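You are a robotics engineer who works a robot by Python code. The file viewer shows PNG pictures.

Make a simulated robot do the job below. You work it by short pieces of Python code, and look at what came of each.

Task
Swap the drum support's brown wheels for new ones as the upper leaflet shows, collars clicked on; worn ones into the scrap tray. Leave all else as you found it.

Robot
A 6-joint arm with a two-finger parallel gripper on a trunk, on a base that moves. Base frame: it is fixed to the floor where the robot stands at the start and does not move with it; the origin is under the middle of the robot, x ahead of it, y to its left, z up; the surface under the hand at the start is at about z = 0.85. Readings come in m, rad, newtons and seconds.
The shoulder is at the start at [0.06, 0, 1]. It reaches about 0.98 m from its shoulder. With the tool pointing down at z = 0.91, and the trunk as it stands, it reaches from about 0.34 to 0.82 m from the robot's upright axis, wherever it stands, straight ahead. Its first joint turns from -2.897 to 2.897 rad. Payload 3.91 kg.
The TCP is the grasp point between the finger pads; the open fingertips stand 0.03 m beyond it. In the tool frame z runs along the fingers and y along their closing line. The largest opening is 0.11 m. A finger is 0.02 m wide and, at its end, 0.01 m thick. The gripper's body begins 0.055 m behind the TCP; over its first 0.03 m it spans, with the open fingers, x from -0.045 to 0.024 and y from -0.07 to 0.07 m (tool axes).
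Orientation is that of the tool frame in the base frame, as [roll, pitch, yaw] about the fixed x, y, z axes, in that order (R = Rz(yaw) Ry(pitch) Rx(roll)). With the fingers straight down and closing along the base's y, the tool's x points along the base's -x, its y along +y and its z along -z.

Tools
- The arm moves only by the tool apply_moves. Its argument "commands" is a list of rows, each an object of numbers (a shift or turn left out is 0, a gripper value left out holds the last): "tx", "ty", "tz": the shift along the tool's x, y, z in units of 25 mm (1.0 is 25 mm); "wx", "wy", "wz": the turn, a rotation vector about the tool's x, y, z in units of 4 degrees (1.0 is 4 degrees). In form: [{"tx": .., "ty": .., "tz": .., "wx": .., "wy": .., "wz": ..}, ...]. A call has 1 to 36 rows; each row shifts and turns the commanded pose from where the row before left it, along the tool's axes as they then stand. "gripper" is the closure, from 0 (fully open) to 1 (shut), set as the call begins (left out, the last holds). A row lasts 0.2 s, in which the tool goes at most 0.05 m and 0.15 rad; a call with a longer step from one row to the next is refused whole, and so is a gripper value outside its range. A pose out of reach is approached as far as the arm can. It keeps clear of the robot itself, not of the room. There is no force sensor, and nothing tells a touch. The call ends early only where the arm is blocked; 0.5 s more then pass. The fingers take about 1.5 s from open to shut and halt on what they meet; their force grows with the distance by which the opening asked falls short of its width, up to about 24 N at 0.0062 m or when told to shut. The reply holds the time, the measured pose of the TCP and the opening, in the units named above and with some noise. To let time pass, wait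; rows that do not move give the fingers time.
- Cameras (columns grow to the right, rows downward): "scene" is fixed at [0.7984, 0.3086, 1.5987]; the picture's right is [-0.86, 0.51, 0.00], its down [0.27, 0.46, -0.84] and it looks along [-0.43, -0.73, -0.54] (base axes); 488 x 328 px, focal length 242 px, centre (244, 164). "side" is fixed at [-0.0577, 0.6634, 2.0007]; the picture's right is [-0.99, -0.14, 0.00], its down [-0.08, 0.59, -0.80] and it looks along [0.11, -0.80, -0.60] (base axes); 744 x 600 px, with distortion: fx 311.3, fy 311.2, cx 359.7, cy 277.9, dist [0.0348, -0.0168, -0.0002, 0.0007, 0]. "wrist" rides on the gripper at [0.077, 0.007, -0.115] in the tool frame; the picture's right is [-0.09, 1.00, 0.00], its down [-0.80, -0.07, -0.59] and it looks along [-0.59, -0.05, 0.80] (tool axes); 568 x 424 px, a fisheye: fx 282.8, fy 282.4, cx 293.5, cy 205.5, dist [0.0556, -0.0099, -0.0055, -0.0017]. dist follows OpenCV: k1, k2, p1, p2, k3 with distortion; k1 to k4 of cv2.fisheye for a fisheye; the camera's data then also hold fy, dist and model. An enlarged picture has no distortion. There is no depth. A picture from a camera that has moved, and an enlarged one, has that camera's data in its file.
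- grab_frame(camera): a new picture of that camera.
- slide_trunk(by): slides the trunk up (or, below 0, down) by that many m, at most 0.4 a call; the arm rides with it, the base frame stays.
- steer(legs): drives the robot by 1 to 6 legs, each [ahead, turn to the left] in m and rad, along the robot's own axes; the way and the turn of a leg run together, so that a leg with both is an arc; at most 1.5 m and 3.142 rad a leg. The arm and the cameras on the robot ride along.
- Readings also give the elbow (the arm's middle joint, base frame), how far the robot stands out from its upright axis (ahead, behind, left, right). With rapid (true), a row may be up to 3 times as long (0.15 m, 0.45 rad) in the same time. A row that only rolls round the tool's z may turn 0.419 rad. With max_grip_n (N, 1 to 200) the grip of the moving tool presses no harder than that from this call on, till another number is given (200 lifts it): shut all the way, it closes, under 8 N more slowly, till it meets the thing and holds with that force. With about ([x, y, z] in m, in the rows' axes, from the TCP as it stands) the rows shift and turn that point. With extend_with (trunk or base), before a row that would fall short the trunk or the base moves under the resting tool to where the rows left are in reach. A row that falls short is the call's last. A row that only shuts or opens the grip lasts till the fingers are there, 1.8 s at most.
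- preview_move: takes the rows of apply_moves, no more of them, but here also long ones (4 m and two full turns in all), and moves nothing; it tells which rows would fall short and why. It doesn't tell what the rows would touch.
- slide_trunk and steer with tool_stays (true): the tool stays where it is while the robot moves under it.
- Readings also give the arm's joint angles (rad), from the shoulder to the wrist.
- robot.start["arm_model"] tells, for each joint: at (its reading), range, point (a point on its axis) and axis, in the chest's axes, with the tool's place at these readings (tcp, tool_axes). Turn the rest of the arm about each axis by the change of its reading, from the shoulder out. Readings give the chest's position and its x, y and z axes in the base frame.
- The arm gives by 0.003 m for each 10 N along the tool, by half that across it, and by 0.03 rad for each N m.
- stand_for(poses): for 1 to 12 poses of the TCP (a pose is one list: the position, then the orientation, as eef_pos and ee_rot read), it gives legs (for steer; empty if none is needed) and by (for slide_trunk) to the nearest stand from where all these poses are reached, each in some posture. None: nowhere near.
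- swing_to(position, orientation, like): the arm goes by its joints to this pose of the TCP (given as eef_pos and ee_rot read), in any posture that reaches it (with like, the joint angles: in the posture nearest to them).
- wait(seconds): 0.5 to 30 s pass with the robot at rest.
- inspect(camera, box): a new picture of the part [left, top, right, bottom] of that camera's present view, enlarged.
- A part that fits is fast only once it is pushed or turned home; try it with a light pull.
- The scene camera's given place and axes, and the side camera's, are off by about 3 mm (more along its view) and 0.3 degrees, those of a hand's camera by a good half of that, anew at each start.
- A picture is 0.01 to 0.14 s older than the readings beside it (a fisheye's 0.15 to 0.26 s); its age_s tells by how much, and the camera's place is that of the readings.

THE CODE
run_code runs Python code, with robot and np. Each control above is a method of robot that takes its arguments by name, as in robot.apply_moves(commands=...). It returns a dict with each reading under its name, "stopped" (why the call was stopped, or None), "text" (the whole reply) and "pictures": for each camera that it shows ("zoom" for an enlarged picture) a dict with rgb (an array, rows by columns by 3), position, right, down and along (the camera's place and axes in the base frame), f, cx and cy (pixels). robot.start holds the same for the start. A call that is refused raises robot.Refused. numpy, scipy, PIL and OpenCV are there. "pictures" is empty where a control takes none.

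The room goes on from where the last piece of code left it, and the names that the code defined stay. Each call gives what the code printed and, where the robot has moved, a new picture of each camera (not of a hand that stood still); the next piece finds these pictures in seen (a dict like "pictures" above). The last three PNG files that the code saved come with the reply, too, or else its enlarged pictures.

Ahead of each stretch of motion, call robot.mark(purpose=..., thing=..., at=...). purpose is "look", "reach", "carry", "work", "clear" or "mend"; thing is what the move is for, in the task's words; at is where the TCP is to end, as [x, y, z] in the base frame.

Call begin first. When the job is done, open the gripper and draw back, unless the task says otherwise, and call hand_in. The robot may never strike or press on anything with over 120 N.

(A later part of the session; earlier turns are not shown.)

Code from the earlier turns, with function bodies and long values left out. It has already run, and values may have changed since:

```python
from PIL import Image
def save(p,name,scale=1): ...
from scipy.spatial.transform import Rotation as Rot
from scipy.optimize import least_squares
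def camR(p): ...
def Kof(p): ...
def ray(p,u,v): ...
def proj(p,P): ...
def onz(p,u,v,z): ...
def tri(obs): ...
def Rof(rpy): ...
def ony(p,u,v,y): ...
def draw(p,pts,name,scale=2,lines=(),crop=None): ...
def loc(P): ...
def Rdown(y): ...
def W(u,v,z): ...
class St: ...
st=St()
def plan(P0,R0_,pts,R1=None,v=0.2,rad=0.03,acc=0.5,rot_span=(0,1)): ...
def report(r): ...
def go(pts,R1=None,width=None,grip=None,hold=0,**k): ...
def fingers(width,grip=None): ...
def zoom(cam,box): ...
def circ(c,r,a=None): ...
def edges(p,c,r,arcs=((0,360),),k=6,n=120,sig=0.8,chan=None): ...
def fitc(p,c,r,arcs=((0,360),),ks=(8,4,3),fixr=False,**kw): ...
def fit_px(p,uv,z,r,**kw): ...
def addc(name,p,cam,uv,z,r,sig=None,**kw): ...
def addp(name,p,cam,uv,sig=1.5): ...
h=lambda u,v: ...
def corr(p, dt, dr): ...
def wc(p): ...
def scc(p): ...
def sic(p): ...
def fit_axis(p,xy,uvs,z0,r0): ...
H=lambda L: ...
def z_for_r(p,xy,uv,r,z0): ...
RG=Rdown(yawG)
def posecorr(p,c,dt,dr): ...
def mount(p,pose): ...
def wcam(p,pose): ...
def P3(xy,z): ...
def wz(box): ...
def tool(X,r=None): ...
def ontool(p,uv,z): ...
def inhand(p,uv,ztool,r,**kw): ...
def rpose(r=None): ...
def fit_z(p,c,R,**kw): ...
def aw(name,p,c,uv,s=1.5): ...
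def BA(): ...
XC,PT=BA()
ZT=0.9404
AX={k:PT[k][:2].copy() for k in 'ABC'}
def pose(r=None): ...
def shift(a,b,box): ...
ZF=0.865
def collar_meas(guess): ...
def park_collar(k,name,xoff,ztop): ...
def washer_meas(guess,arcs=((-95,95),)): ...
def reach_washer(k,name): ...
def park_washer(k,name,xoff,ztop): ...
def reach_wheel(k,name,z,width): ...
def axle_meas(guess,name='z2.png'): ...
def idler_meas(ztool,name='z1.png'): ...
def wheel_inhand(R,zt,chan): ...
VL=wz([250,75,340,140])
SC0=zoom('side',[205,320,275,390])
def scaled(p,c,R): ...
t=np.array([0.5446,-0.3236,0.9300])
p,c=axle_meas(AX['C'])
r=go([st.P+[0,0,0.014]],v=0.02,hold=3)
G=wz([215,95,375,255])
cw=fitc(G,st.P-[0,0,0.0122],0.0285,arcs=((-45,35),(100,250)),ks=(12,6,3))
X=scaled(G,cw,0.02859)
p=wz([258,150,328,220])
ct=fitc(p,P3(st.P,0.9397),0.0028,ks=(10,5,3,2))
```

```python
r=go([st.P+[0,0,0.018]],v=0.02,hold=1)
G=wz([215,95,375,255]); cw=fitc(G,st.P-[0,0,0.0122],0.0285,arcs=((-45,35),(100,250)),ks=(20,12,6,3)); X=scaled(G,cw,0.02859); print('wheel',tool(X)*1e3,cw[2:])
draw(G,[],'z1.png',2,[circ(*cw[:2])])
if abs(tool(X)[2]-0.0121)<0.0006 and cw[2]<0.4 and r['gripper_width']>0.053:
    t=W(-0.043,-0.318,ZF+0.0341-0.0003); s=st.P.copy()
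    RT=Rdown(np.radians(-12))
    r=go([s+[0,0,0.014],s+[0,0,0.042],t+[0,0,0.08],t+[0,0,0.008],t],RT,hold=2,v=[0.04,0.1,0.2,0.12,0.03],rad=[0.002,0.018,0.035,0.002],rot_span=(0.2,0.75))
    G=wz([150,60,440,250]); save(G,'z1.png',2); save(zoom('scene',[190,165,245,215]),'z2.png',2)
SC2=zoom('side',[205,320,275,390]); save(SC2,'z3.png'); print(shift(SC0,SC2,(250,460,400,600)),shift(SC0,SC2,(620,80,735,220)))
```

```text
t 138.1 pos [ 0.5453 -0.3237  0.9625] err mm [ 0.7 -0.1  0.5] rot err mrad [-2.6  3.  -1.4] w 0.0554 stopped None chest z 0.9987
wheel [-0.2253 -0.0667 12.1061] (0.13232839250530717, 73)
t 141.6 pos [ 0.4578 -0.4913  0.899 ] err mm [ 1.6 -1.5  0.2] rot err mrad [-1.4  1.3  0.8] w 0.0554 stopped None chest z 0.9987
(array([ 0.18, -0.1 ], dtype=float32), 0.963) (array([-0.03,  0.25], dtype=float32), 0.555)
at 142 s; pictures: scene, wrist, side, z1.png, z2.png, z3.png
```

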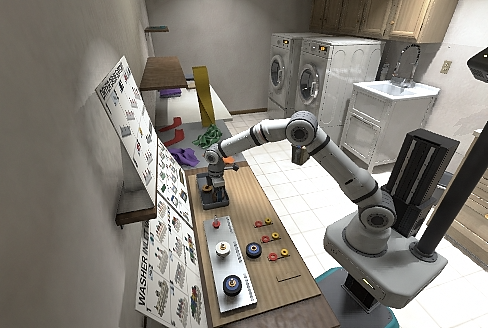

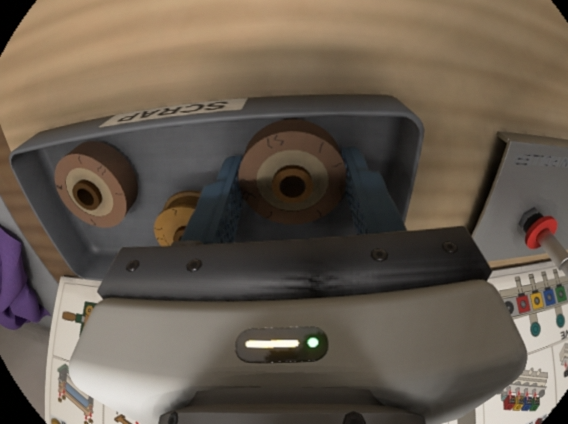

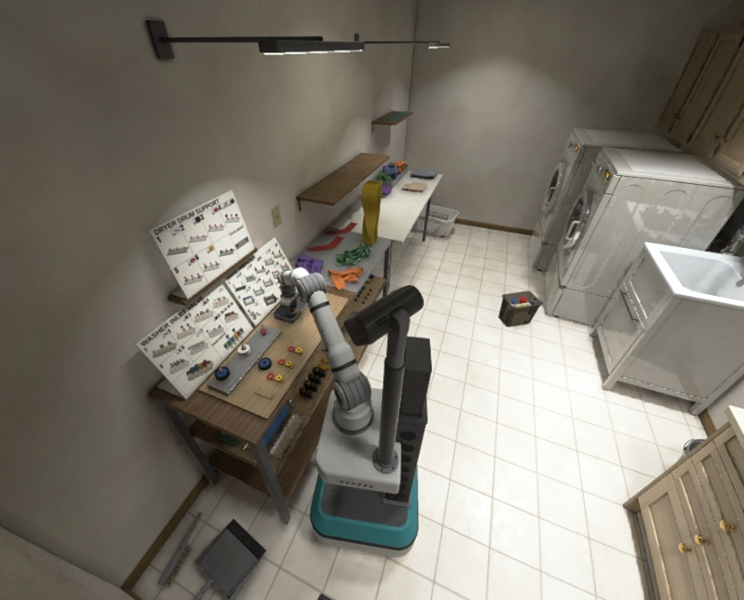

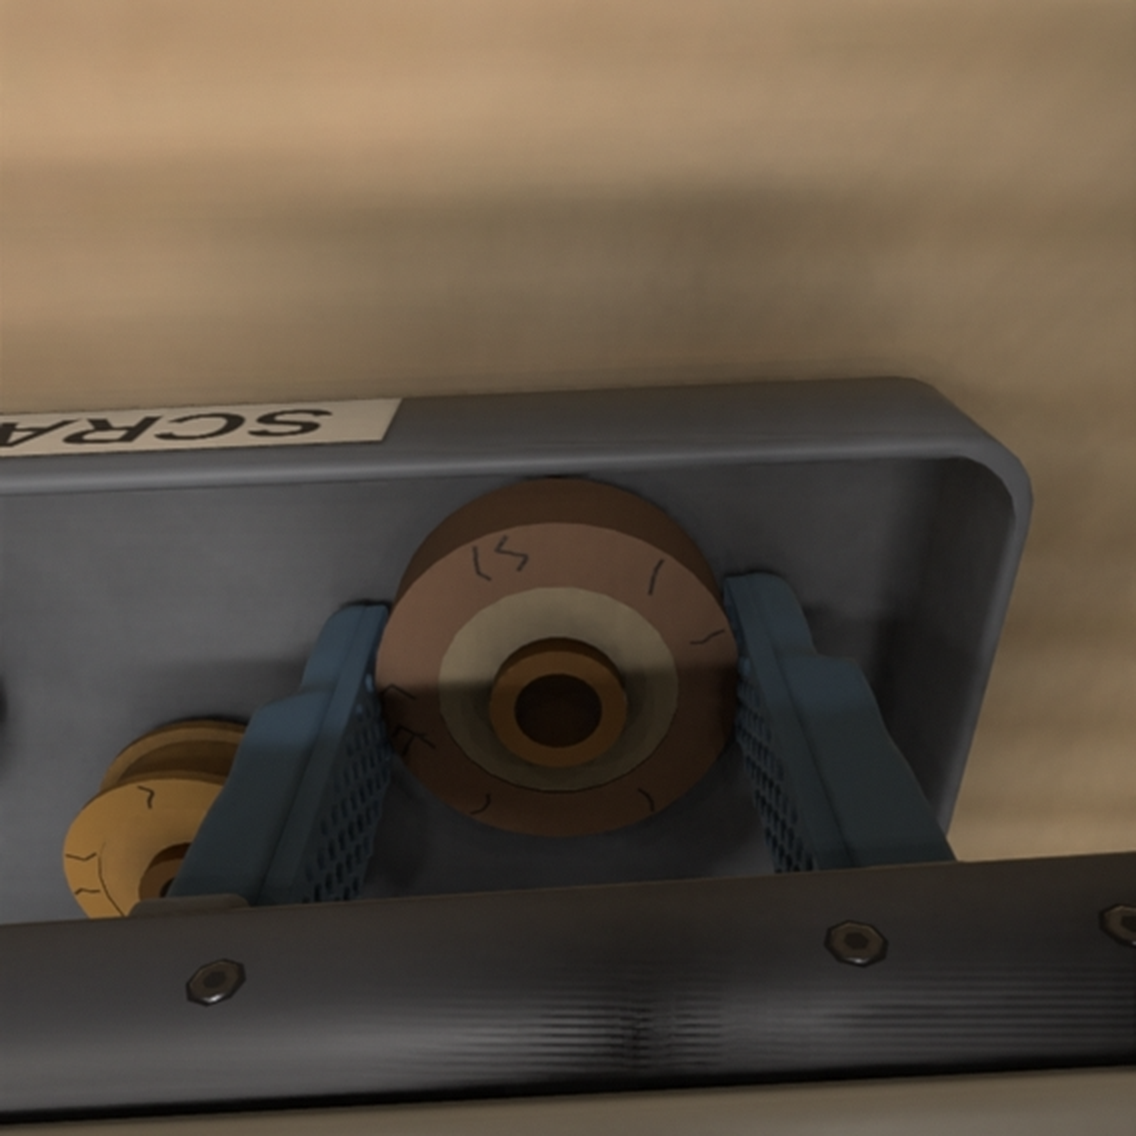

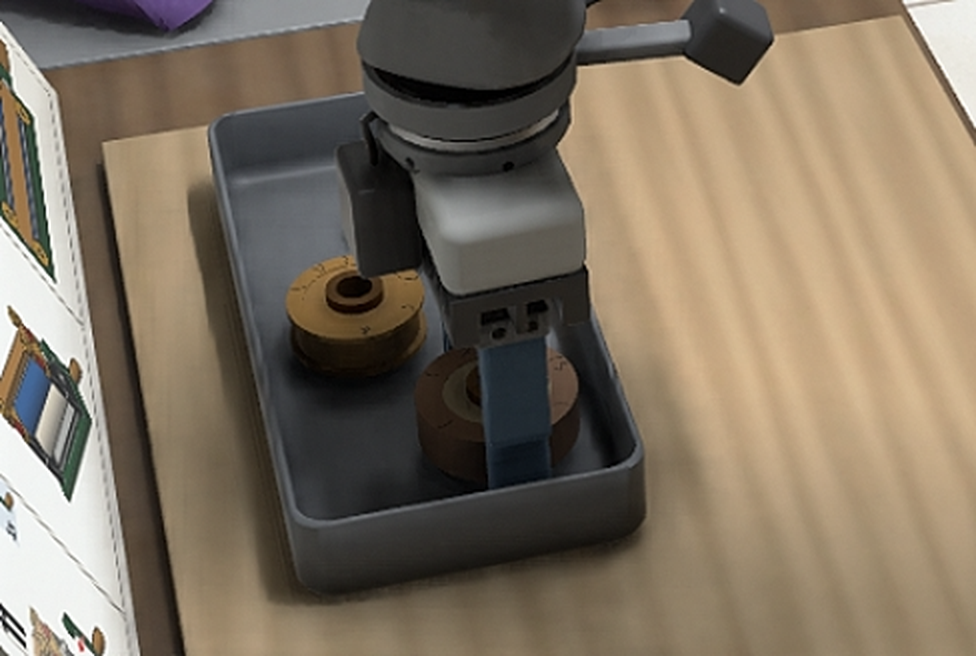

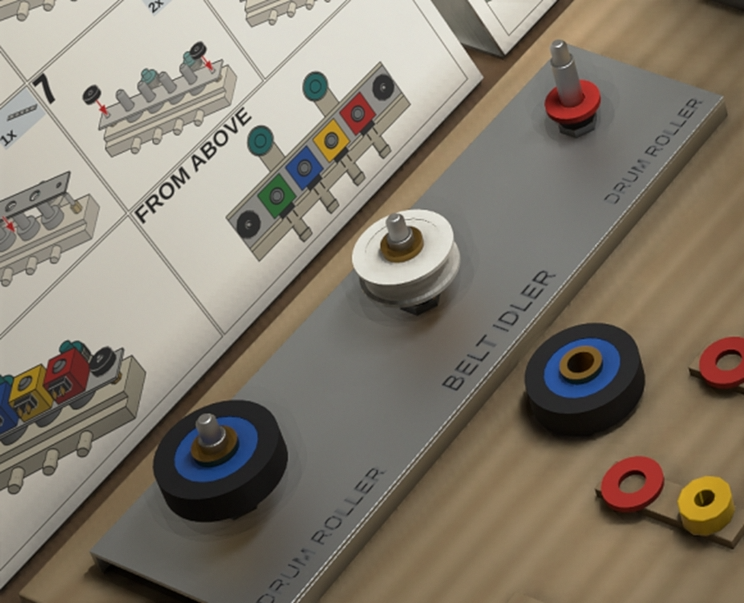

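```python
robot.mark(purpose='clear',thing='worn right wheel',at=(st.P+[0,0,0.06]).tolist())
r=fingers(0.065)
t=P3(PT['N1'][:2]+[-0.0005,0],0.8965); s=st.P.copy()
robot.mark(purpose='reach',thing='new wheel for the right axle',at=t.tolist())
r=go([s+[0,0,0.068],t+[0,0,0.065],t+[0,0,0.012],t],RG,width=0.068,v=[0.12,0.22,0.1,0.04],rad=[0.03,0.03,0.002],rot_span=(0.15,0.8),hold=3)
def roller_meas(guess,name='z1.png'):
    G=wz([215,95,375,255]); GA=wz([248,135,338,225])
    cb=fitc(GA,guess,0.0187,ks=(20,8,3),chan=(1,0,-1))
    cw=fitc(G,cb[0],0.0285,arcs=((-45,35),(100,250)),ks=(8,5,3)); X=scaled(G,cw,0.02859); Xb=scaled(GA,cb,0.01879)
    print('rim',np.round(tool(X)*1e3,2),np.round(cw[2:],2),'blue',np.round(tool(Xb)*1e3,2)); draw(G,[],name,2,[circ(*cw[:2]),circ(*cb[:2])]); return tool(X),tool(Xb)
X,Xb=roller_meas(P3(t,0.8835))
```

```text
t 142.4 pos [ 0.4588 -0.4921  0.8992] err mm [ 2.6 -2.3  0.4] rot err mrad [-1.4  1.3  0.8] w 0.0655 stopped None chest z 0.9988
t 146.1 pos [ 0.4774 -0.1578  0.8968] err mm [ 0.8 -0.3  0.3] rot err mrad [-3.6 -1.  -2.4] w 0.0685 stopped None chest z 0.9987
rim [ 0.01 -0.35 14.63] [ 0.2 73. ] blue [ 0.1  -0.34 14.69]
at 146 s; pictures: scene, wrist, side, z1.png
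```

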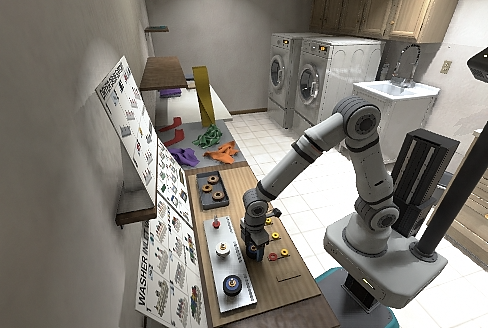

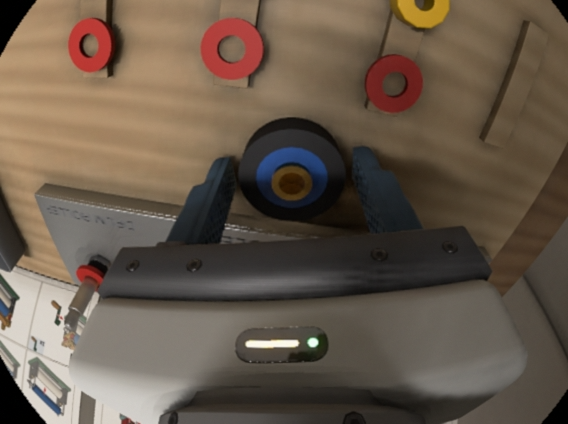

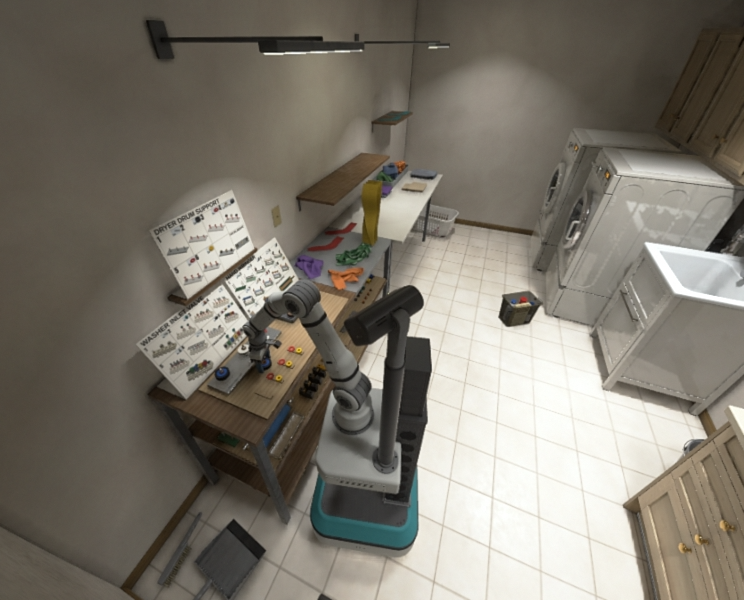

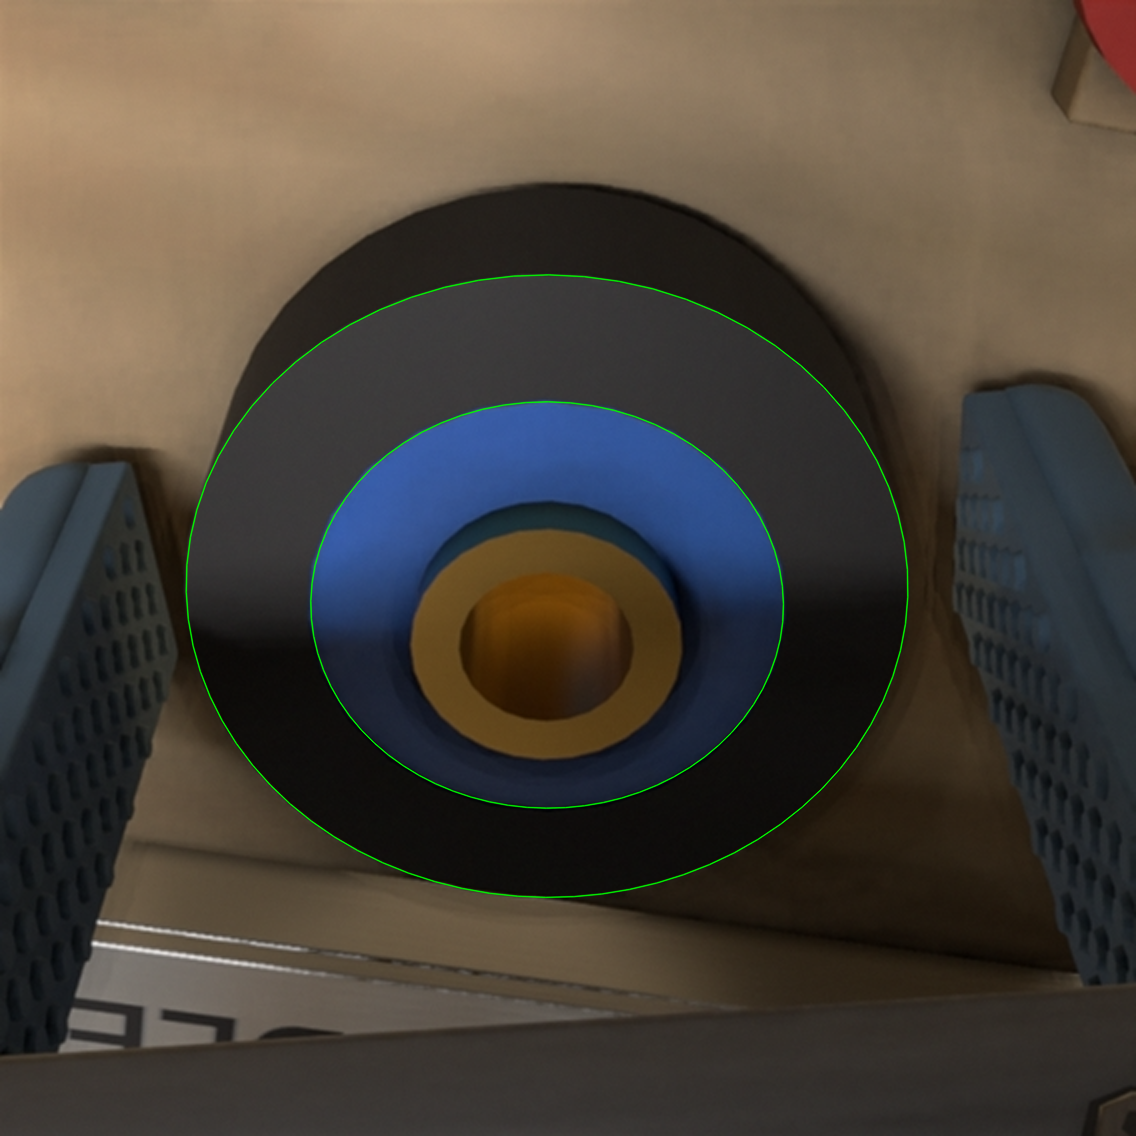

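```python
r=fingers(0.0); assert 0.053<r['gripper_width']<0.059
AX['C']=np.array([0.5445,-0.3232])
t=P3(AX['C'],0.9315+0.0366); s=st.P.copy()
robot.mark(purpose='carry',thing='new wheel for the right axle',at=P3(t,0.933).tolist())
r=go([s+[0,0,0.01],s+[0,0,0.085],P3(t[:2]*0.6+0.4*s[:2],1.0),P3(t,1.0),P3(t,0.982),t],v=[0.06,0.15,0.18,0.14,0.08,0.035],rad=[0.002,0.04,0.03,0.014,0.002],hold=3)
X,Xb=roller_meas(st.P-[0,0,0.0146])
V1=wz([315,50,385,100]); V2=wz([215,20,285,70]); V3=wz([445,165,505,225])
im=np.hstack([p['rgb'] for p in (V1,V2,V3)]); Image.fromarray(im).save('z2.png')
dC=AX['C']-PT['C'][:2]
print([np.round(proj(p,PT[n]+P3(dC,0))[0],1) for p,n in((V1,'tD1'),(V1,'tD2'),(V2,'pcC'))],proj(V3,P3(AX['B'],ZT+0.0005)))
```

```text
t 147.3 pos [ 0.4773 -0.1582  0.8968] err mm [ 0.7 -0.7  0.3] rot err mrad [-3.6 -1.  -2.4] w 0.0562 stopped None chest z 0.9988
t 150.4 pos [ 0.5467 -0.3237  0.9704] err mm [ 2.2 -0.5  2.3] rot err mrad [-3.6 -1.  -2.4] w 0.0562 stopped None chest z 0.9987
rim [ 0.05 -0.1  14.75] [ 0.16 72.  ] blue [ 0.2  -0.06 14.69]
[array([384.9, 242.8]), array([349.7, 333.8]), array([196.5, 203.1])] [[318.4229 347.427 ]]
at 150 s; pictures: scene, wrist, side, z1.png, z2.png
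```

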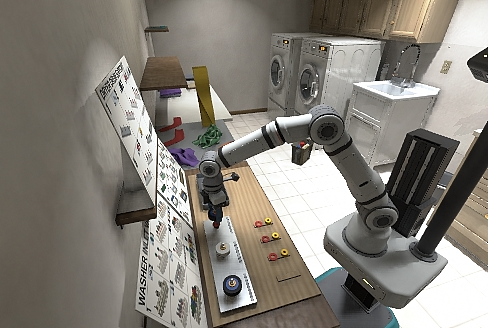

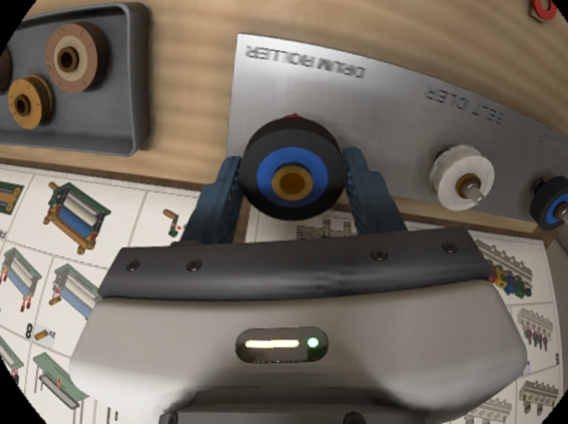

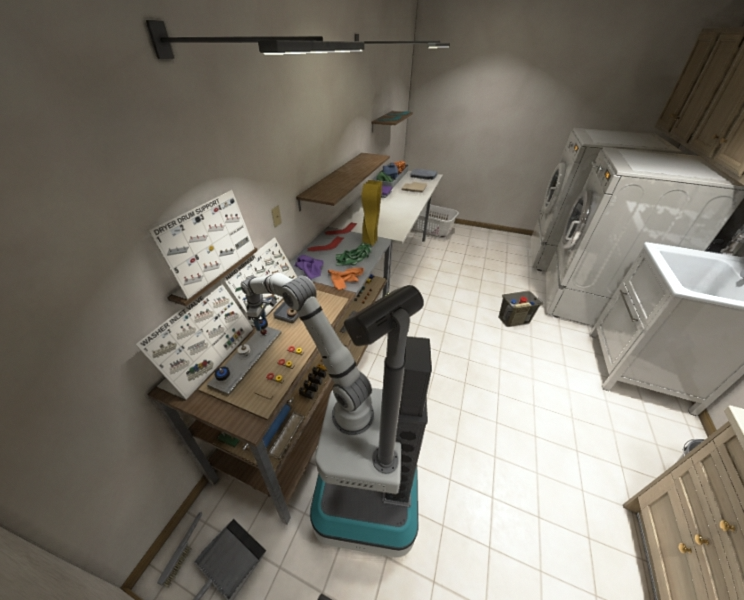

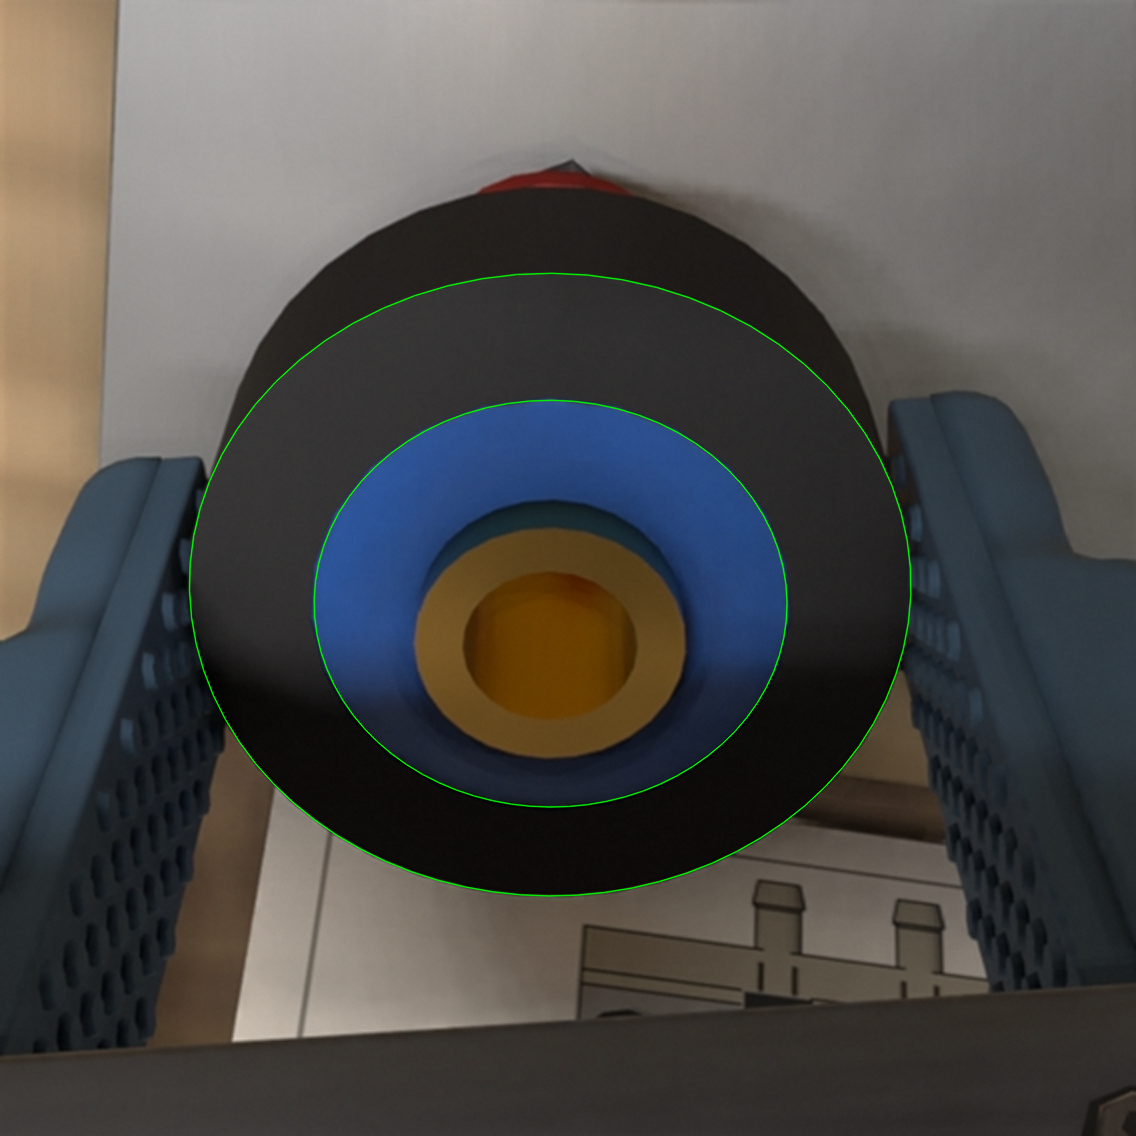

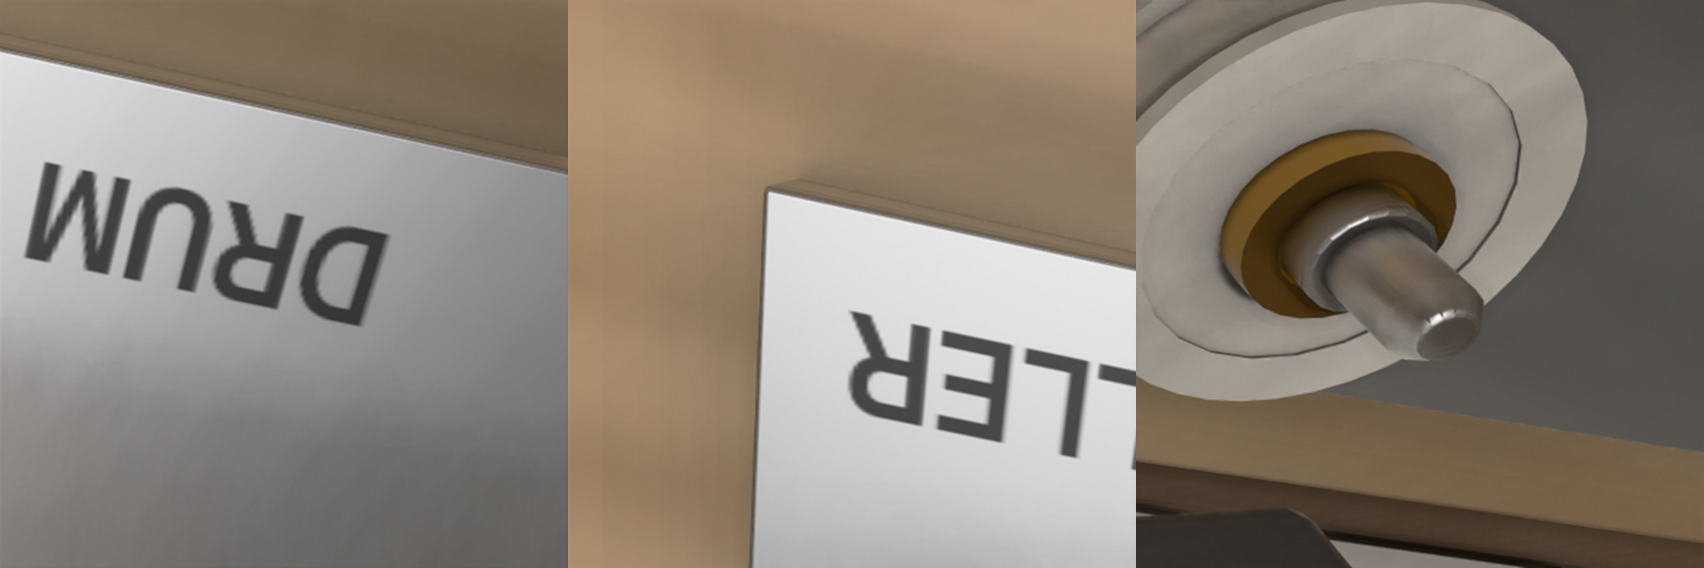

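```python
th=np.arctan2(*(AX['A']-AX['C'])[::-1])-np.arctan2(*(PT['A']-PT['C'])[1::-1]); print(np.degrees(th))
Rp_=Rot.from_euler('z',th).as_matrix()
def plate_pt(n): return P3(AX['C'],PT['C'][2])+Rp_@(PT[n]-PT['C'])
ob=[(V1,plate_pt('tD1'),(389,235)),(V1,plate_pt('tD2'),(362,326)),(V2,plate_pt('pcC'),(198,187)),(V3,plate_pt('B')+[0,0,0.0005],(311,337))]
def f(x): return np.concatenate([proj(p,X_+x)[0]-uv for p,X_,uv in ob])
s_=least_squares(f,np.zeros(3),x_scale=1e-3); print('plate relative to command',s_.x*1e3,np.round(f(s_.x),1))
nb=onz(VL,*h(578,602),0.8775-0.0008); print('nut corner at B, from axle',nb[:2]-np.array([0.5789,-0.1925]))
Gn=wz([265,90,325,135]); save(Gn,'z1.png',2)
```

```text
-0.45876709490077405
plate relative to command [-0.9535  0.1537 -0.571 ] [ 0.4  0.1 -8.6 -0.1  5.1 -1.8  2.7  2. ]
nut corner at B, from axle [-0.0107  0.0031]
at 150 s; pictures: z1.png
```

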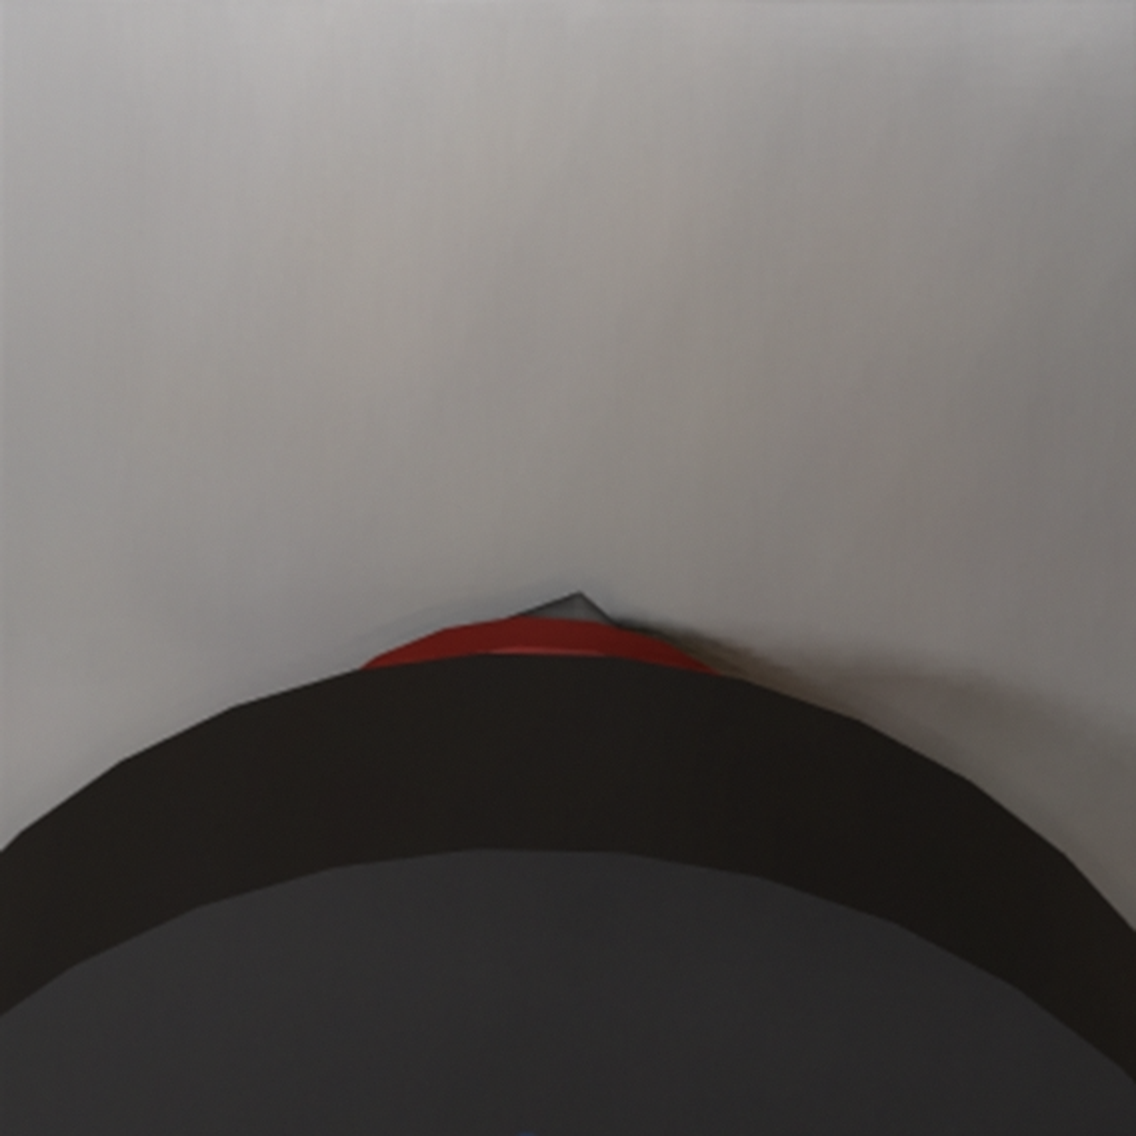

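```python
nc=onz(Gn,*h(580,593),0.8775-0.0008); ax=nc[:2]-np.array([-0.01075,0.00286]); print(ax,ax-st.P[:2])
d=0.5*(ax-st.P[:2])+0.5*s_.x[:2]-np.array([-0.0001,-0.0001]); print('offset',d)
t=P3(st.P[:2]+0.7*d,0.9505)
r=go([P3(t,st.P[2]-0.002),t],v=0.02,rad=0.001,hold=3)
X,Xb=roller_meas(st.P-[0,0,0.0146])
p=wz([258,150,328,220]); draw(p,[],'z2.png',2,[circ(P3(st.P+st.R@X,0.9403),0.0026),circ(st.P+st.R@X+[0,0,0.004],0.0067)])
```

```text
[ 0.5438 -0.323 ] [-0.0007  0.0002]
offset [-0.0007  0.0003]
t 152.1 pos [ 0.5444 -0.3226  0.9634] err mm [ 0.4  0.4 12.9] rot err mrad [ -7.5 -13.1  -3.5] w 0.0562 stopped None chest z 0.9998
rim [ 0.06 -0.08 14.73] [ 0.17 72.  ] blue [ 0.21 -0.03 14.67]
at 152 s; pictures: scene, wrist, side, z1.png, z2.png
```

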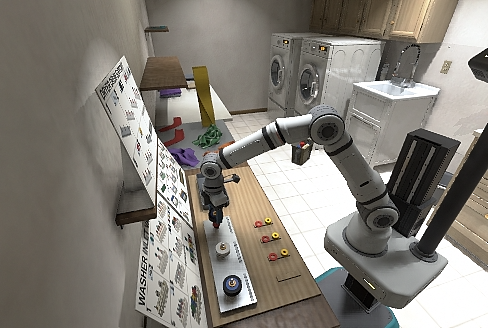

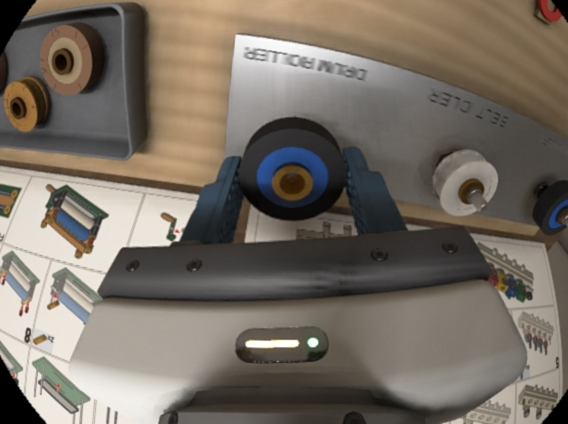

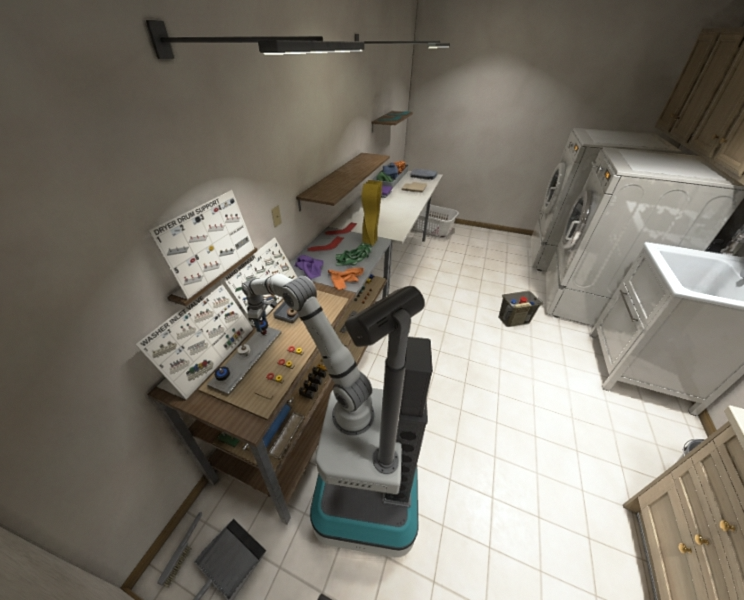

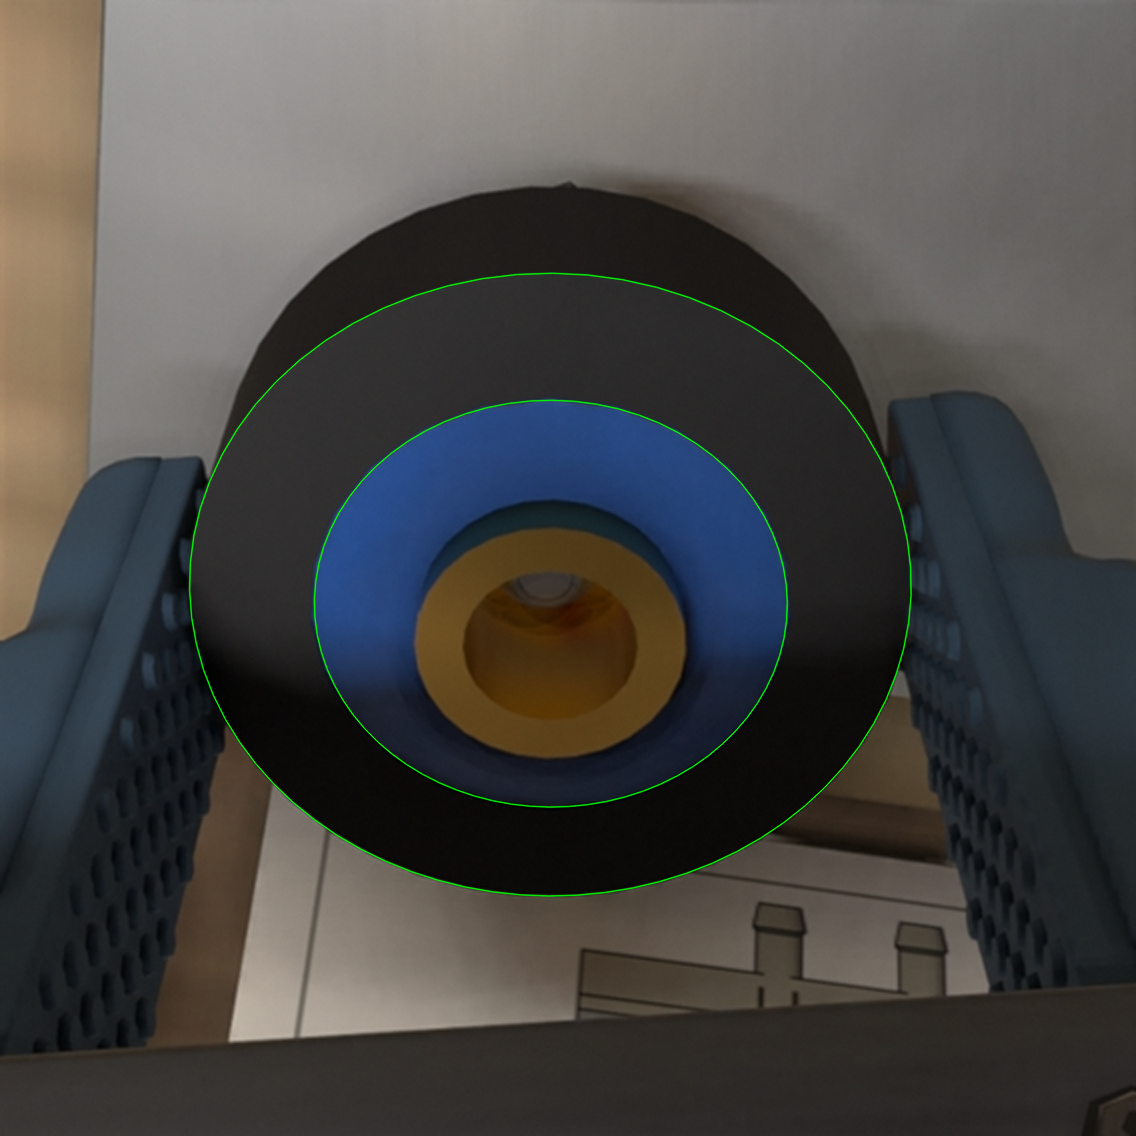

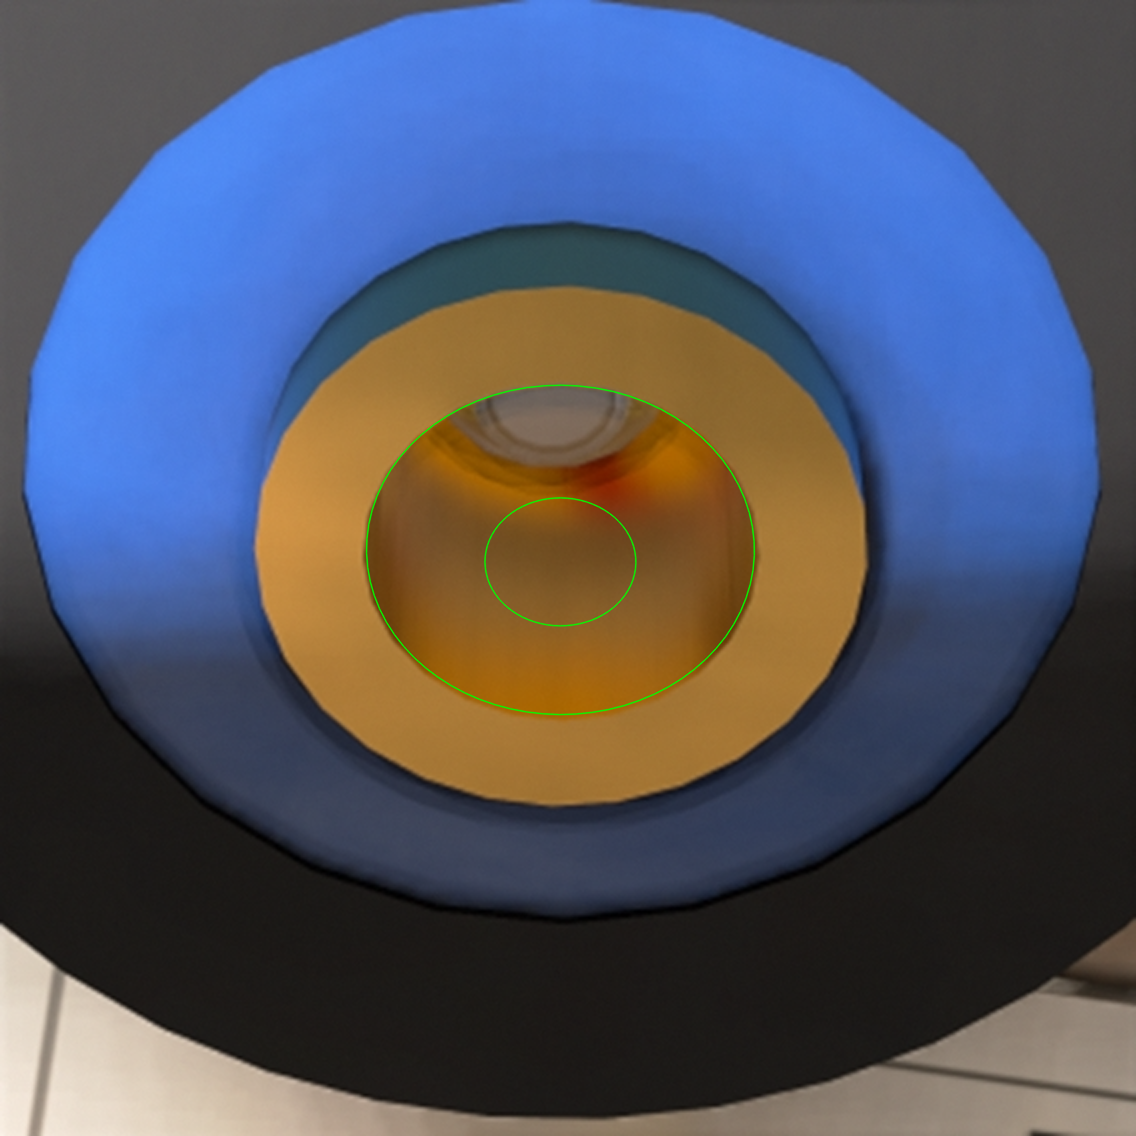

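```python
pz=wz([275,160,310,195])
def T2B(v): return st.P+st.R@np.array(v)
ctip=fitc(pz,T2B([0,-0.0003,0.0233]),0.0026,arcs=((-80,60),),ks=(14,8,4),fixr=True); print(ctip,tool(ctip[0])*1e3)
pzb=dict(pz); g=pz['rgb'].astype(float); pzb['rgb']=np.clip((g-g.min())*255/(np.percentile(g,99)-g.min()),0,255).astype(np.uint8)
draw(pzb,[],'z1.png',2,[circ(T2B([0.0001,-0.0001,0.0233]),0.0028),circ(T2B([0.0001,-0.0001,0.027]),0.0046)])
save(pzb,'z2.png',2)
# reference: the same tip seen earlier with a known offset
print(st.P)
```

```text
(array([ 0.5444, -0.3235,  0.9272]), 0.0026, 0.6305777475491591, 41) [-0.4085 -0.4652 23.3   ]
[ 0.544  -0.323   0.9505]
at 152 s; pictures: z1.png, z2.png
```

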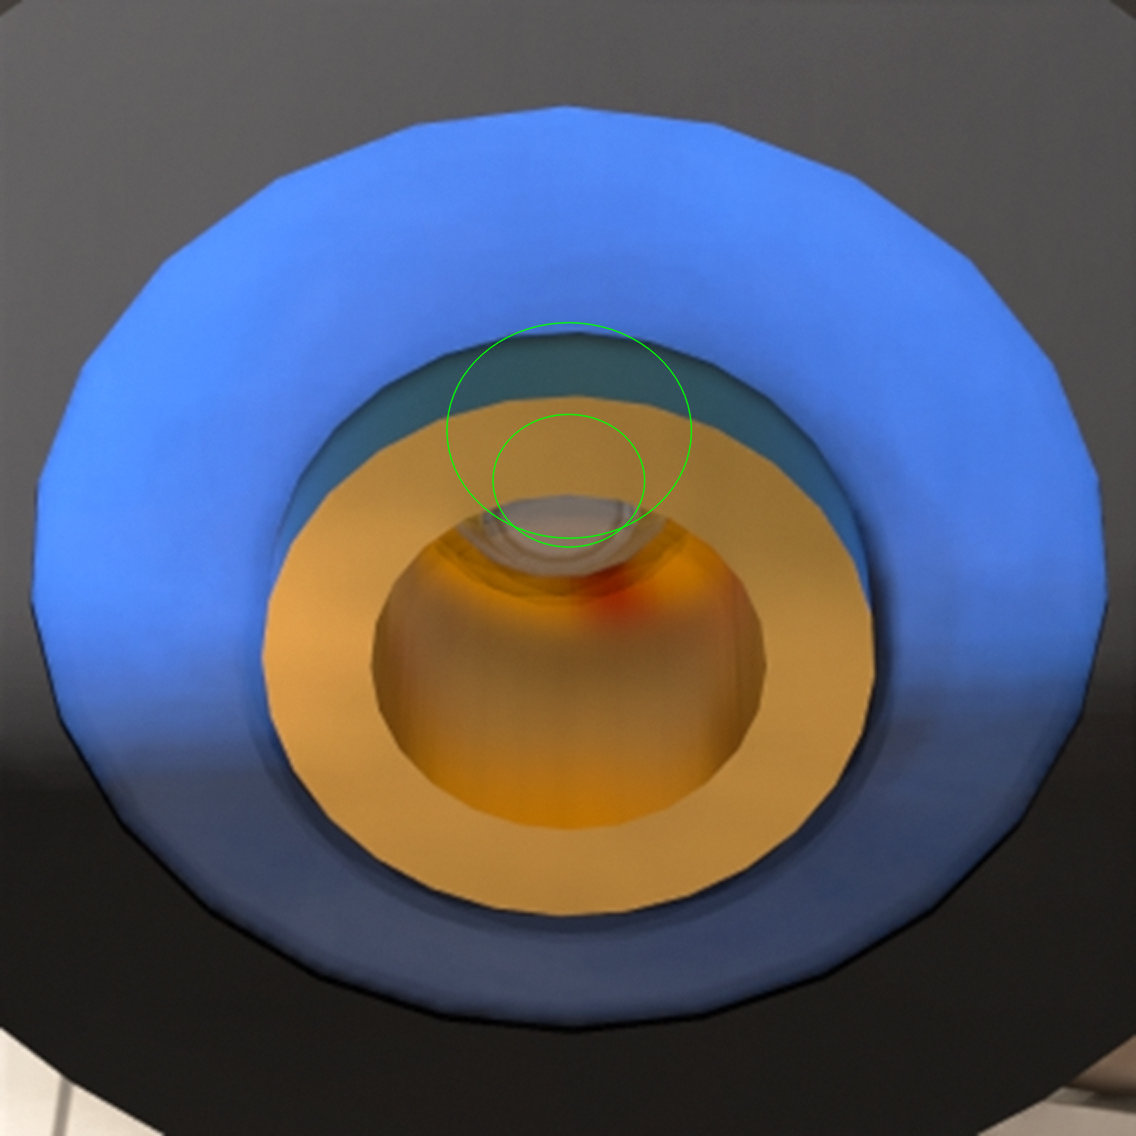

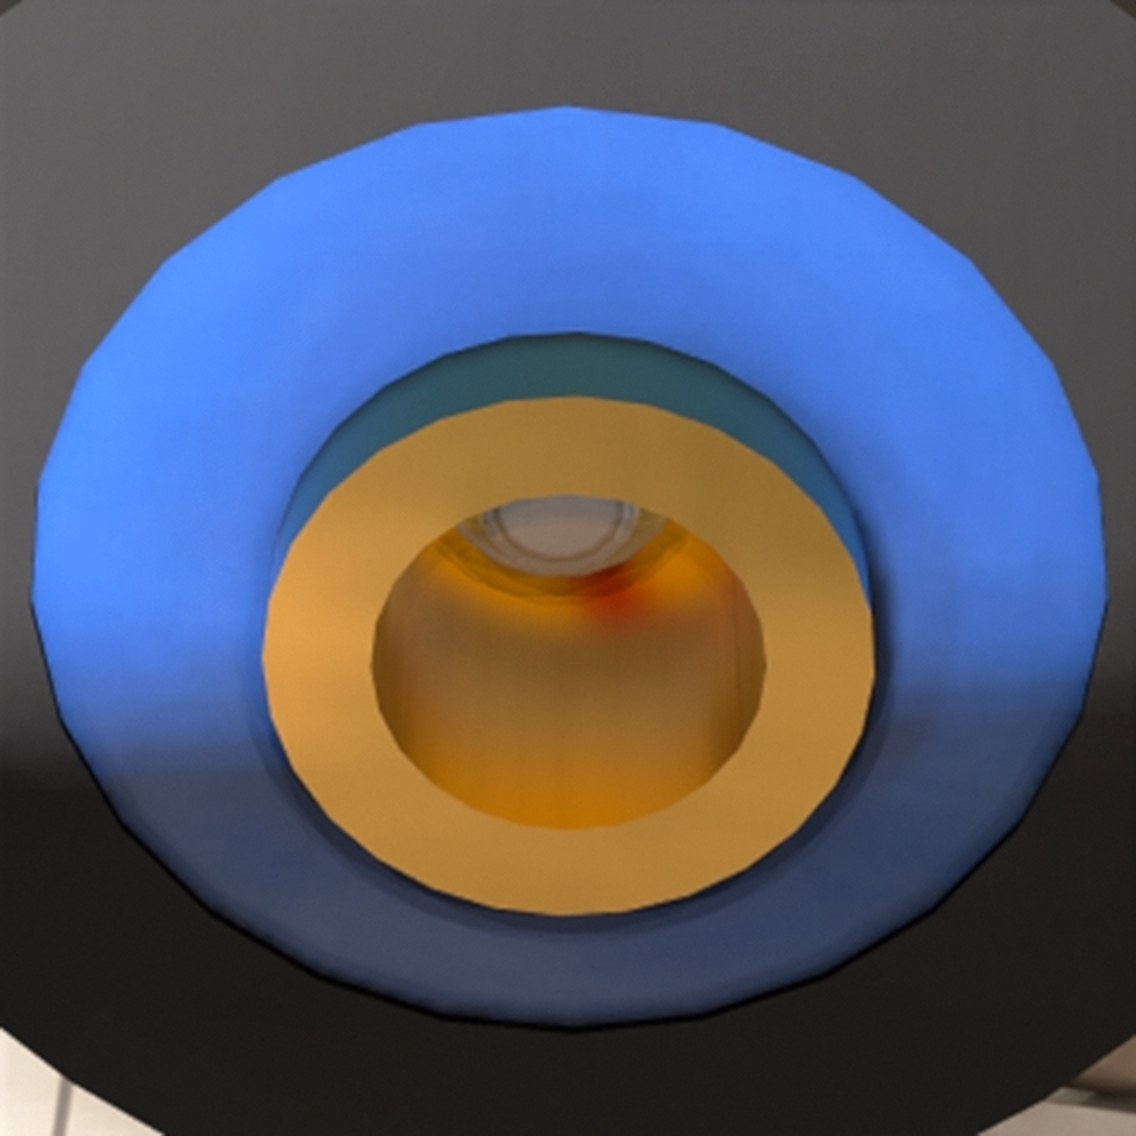

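```python
robot.mark(purpose='mend',thing='new wheel for the right axle',at=[0.5442,-0.3234,0.933])
t=np.array([0.5442,-0.3234,0.9632])
r=go([P3(st.P,0.961),t],v=0.025,rad=0.001,hold=3)
def bore_look(zt,name='z1.png'):
    pz=wz([275,160,310,195]); pzb=dict(pz); g=pz['rgb'].astype(float); pzb['rgb']=np.clip((g-g.min())*255/(np.percentile(g,99)-g.min()),0,255).astype(np.uint8)
    draw(pzb,[],name,2,[circ(T2B([0.0001,-0.00008,zt]),0.0028)]); return pz
pz=bore_look(0.0235)
Gn=wz([265,90,325,135]); save(Gn,'z2.png',2)
```

```text
t 153.4 pos [ 0.5463 -0.3231  0.9638] err mm [2.1 0.3 0.6] rot err mrad [-3.6 -1.  -3.4] w 0.0562 stopped None chest z 1.0002
at 153 s; pictures: scene, wrist, side, z1.png, z2.png
```

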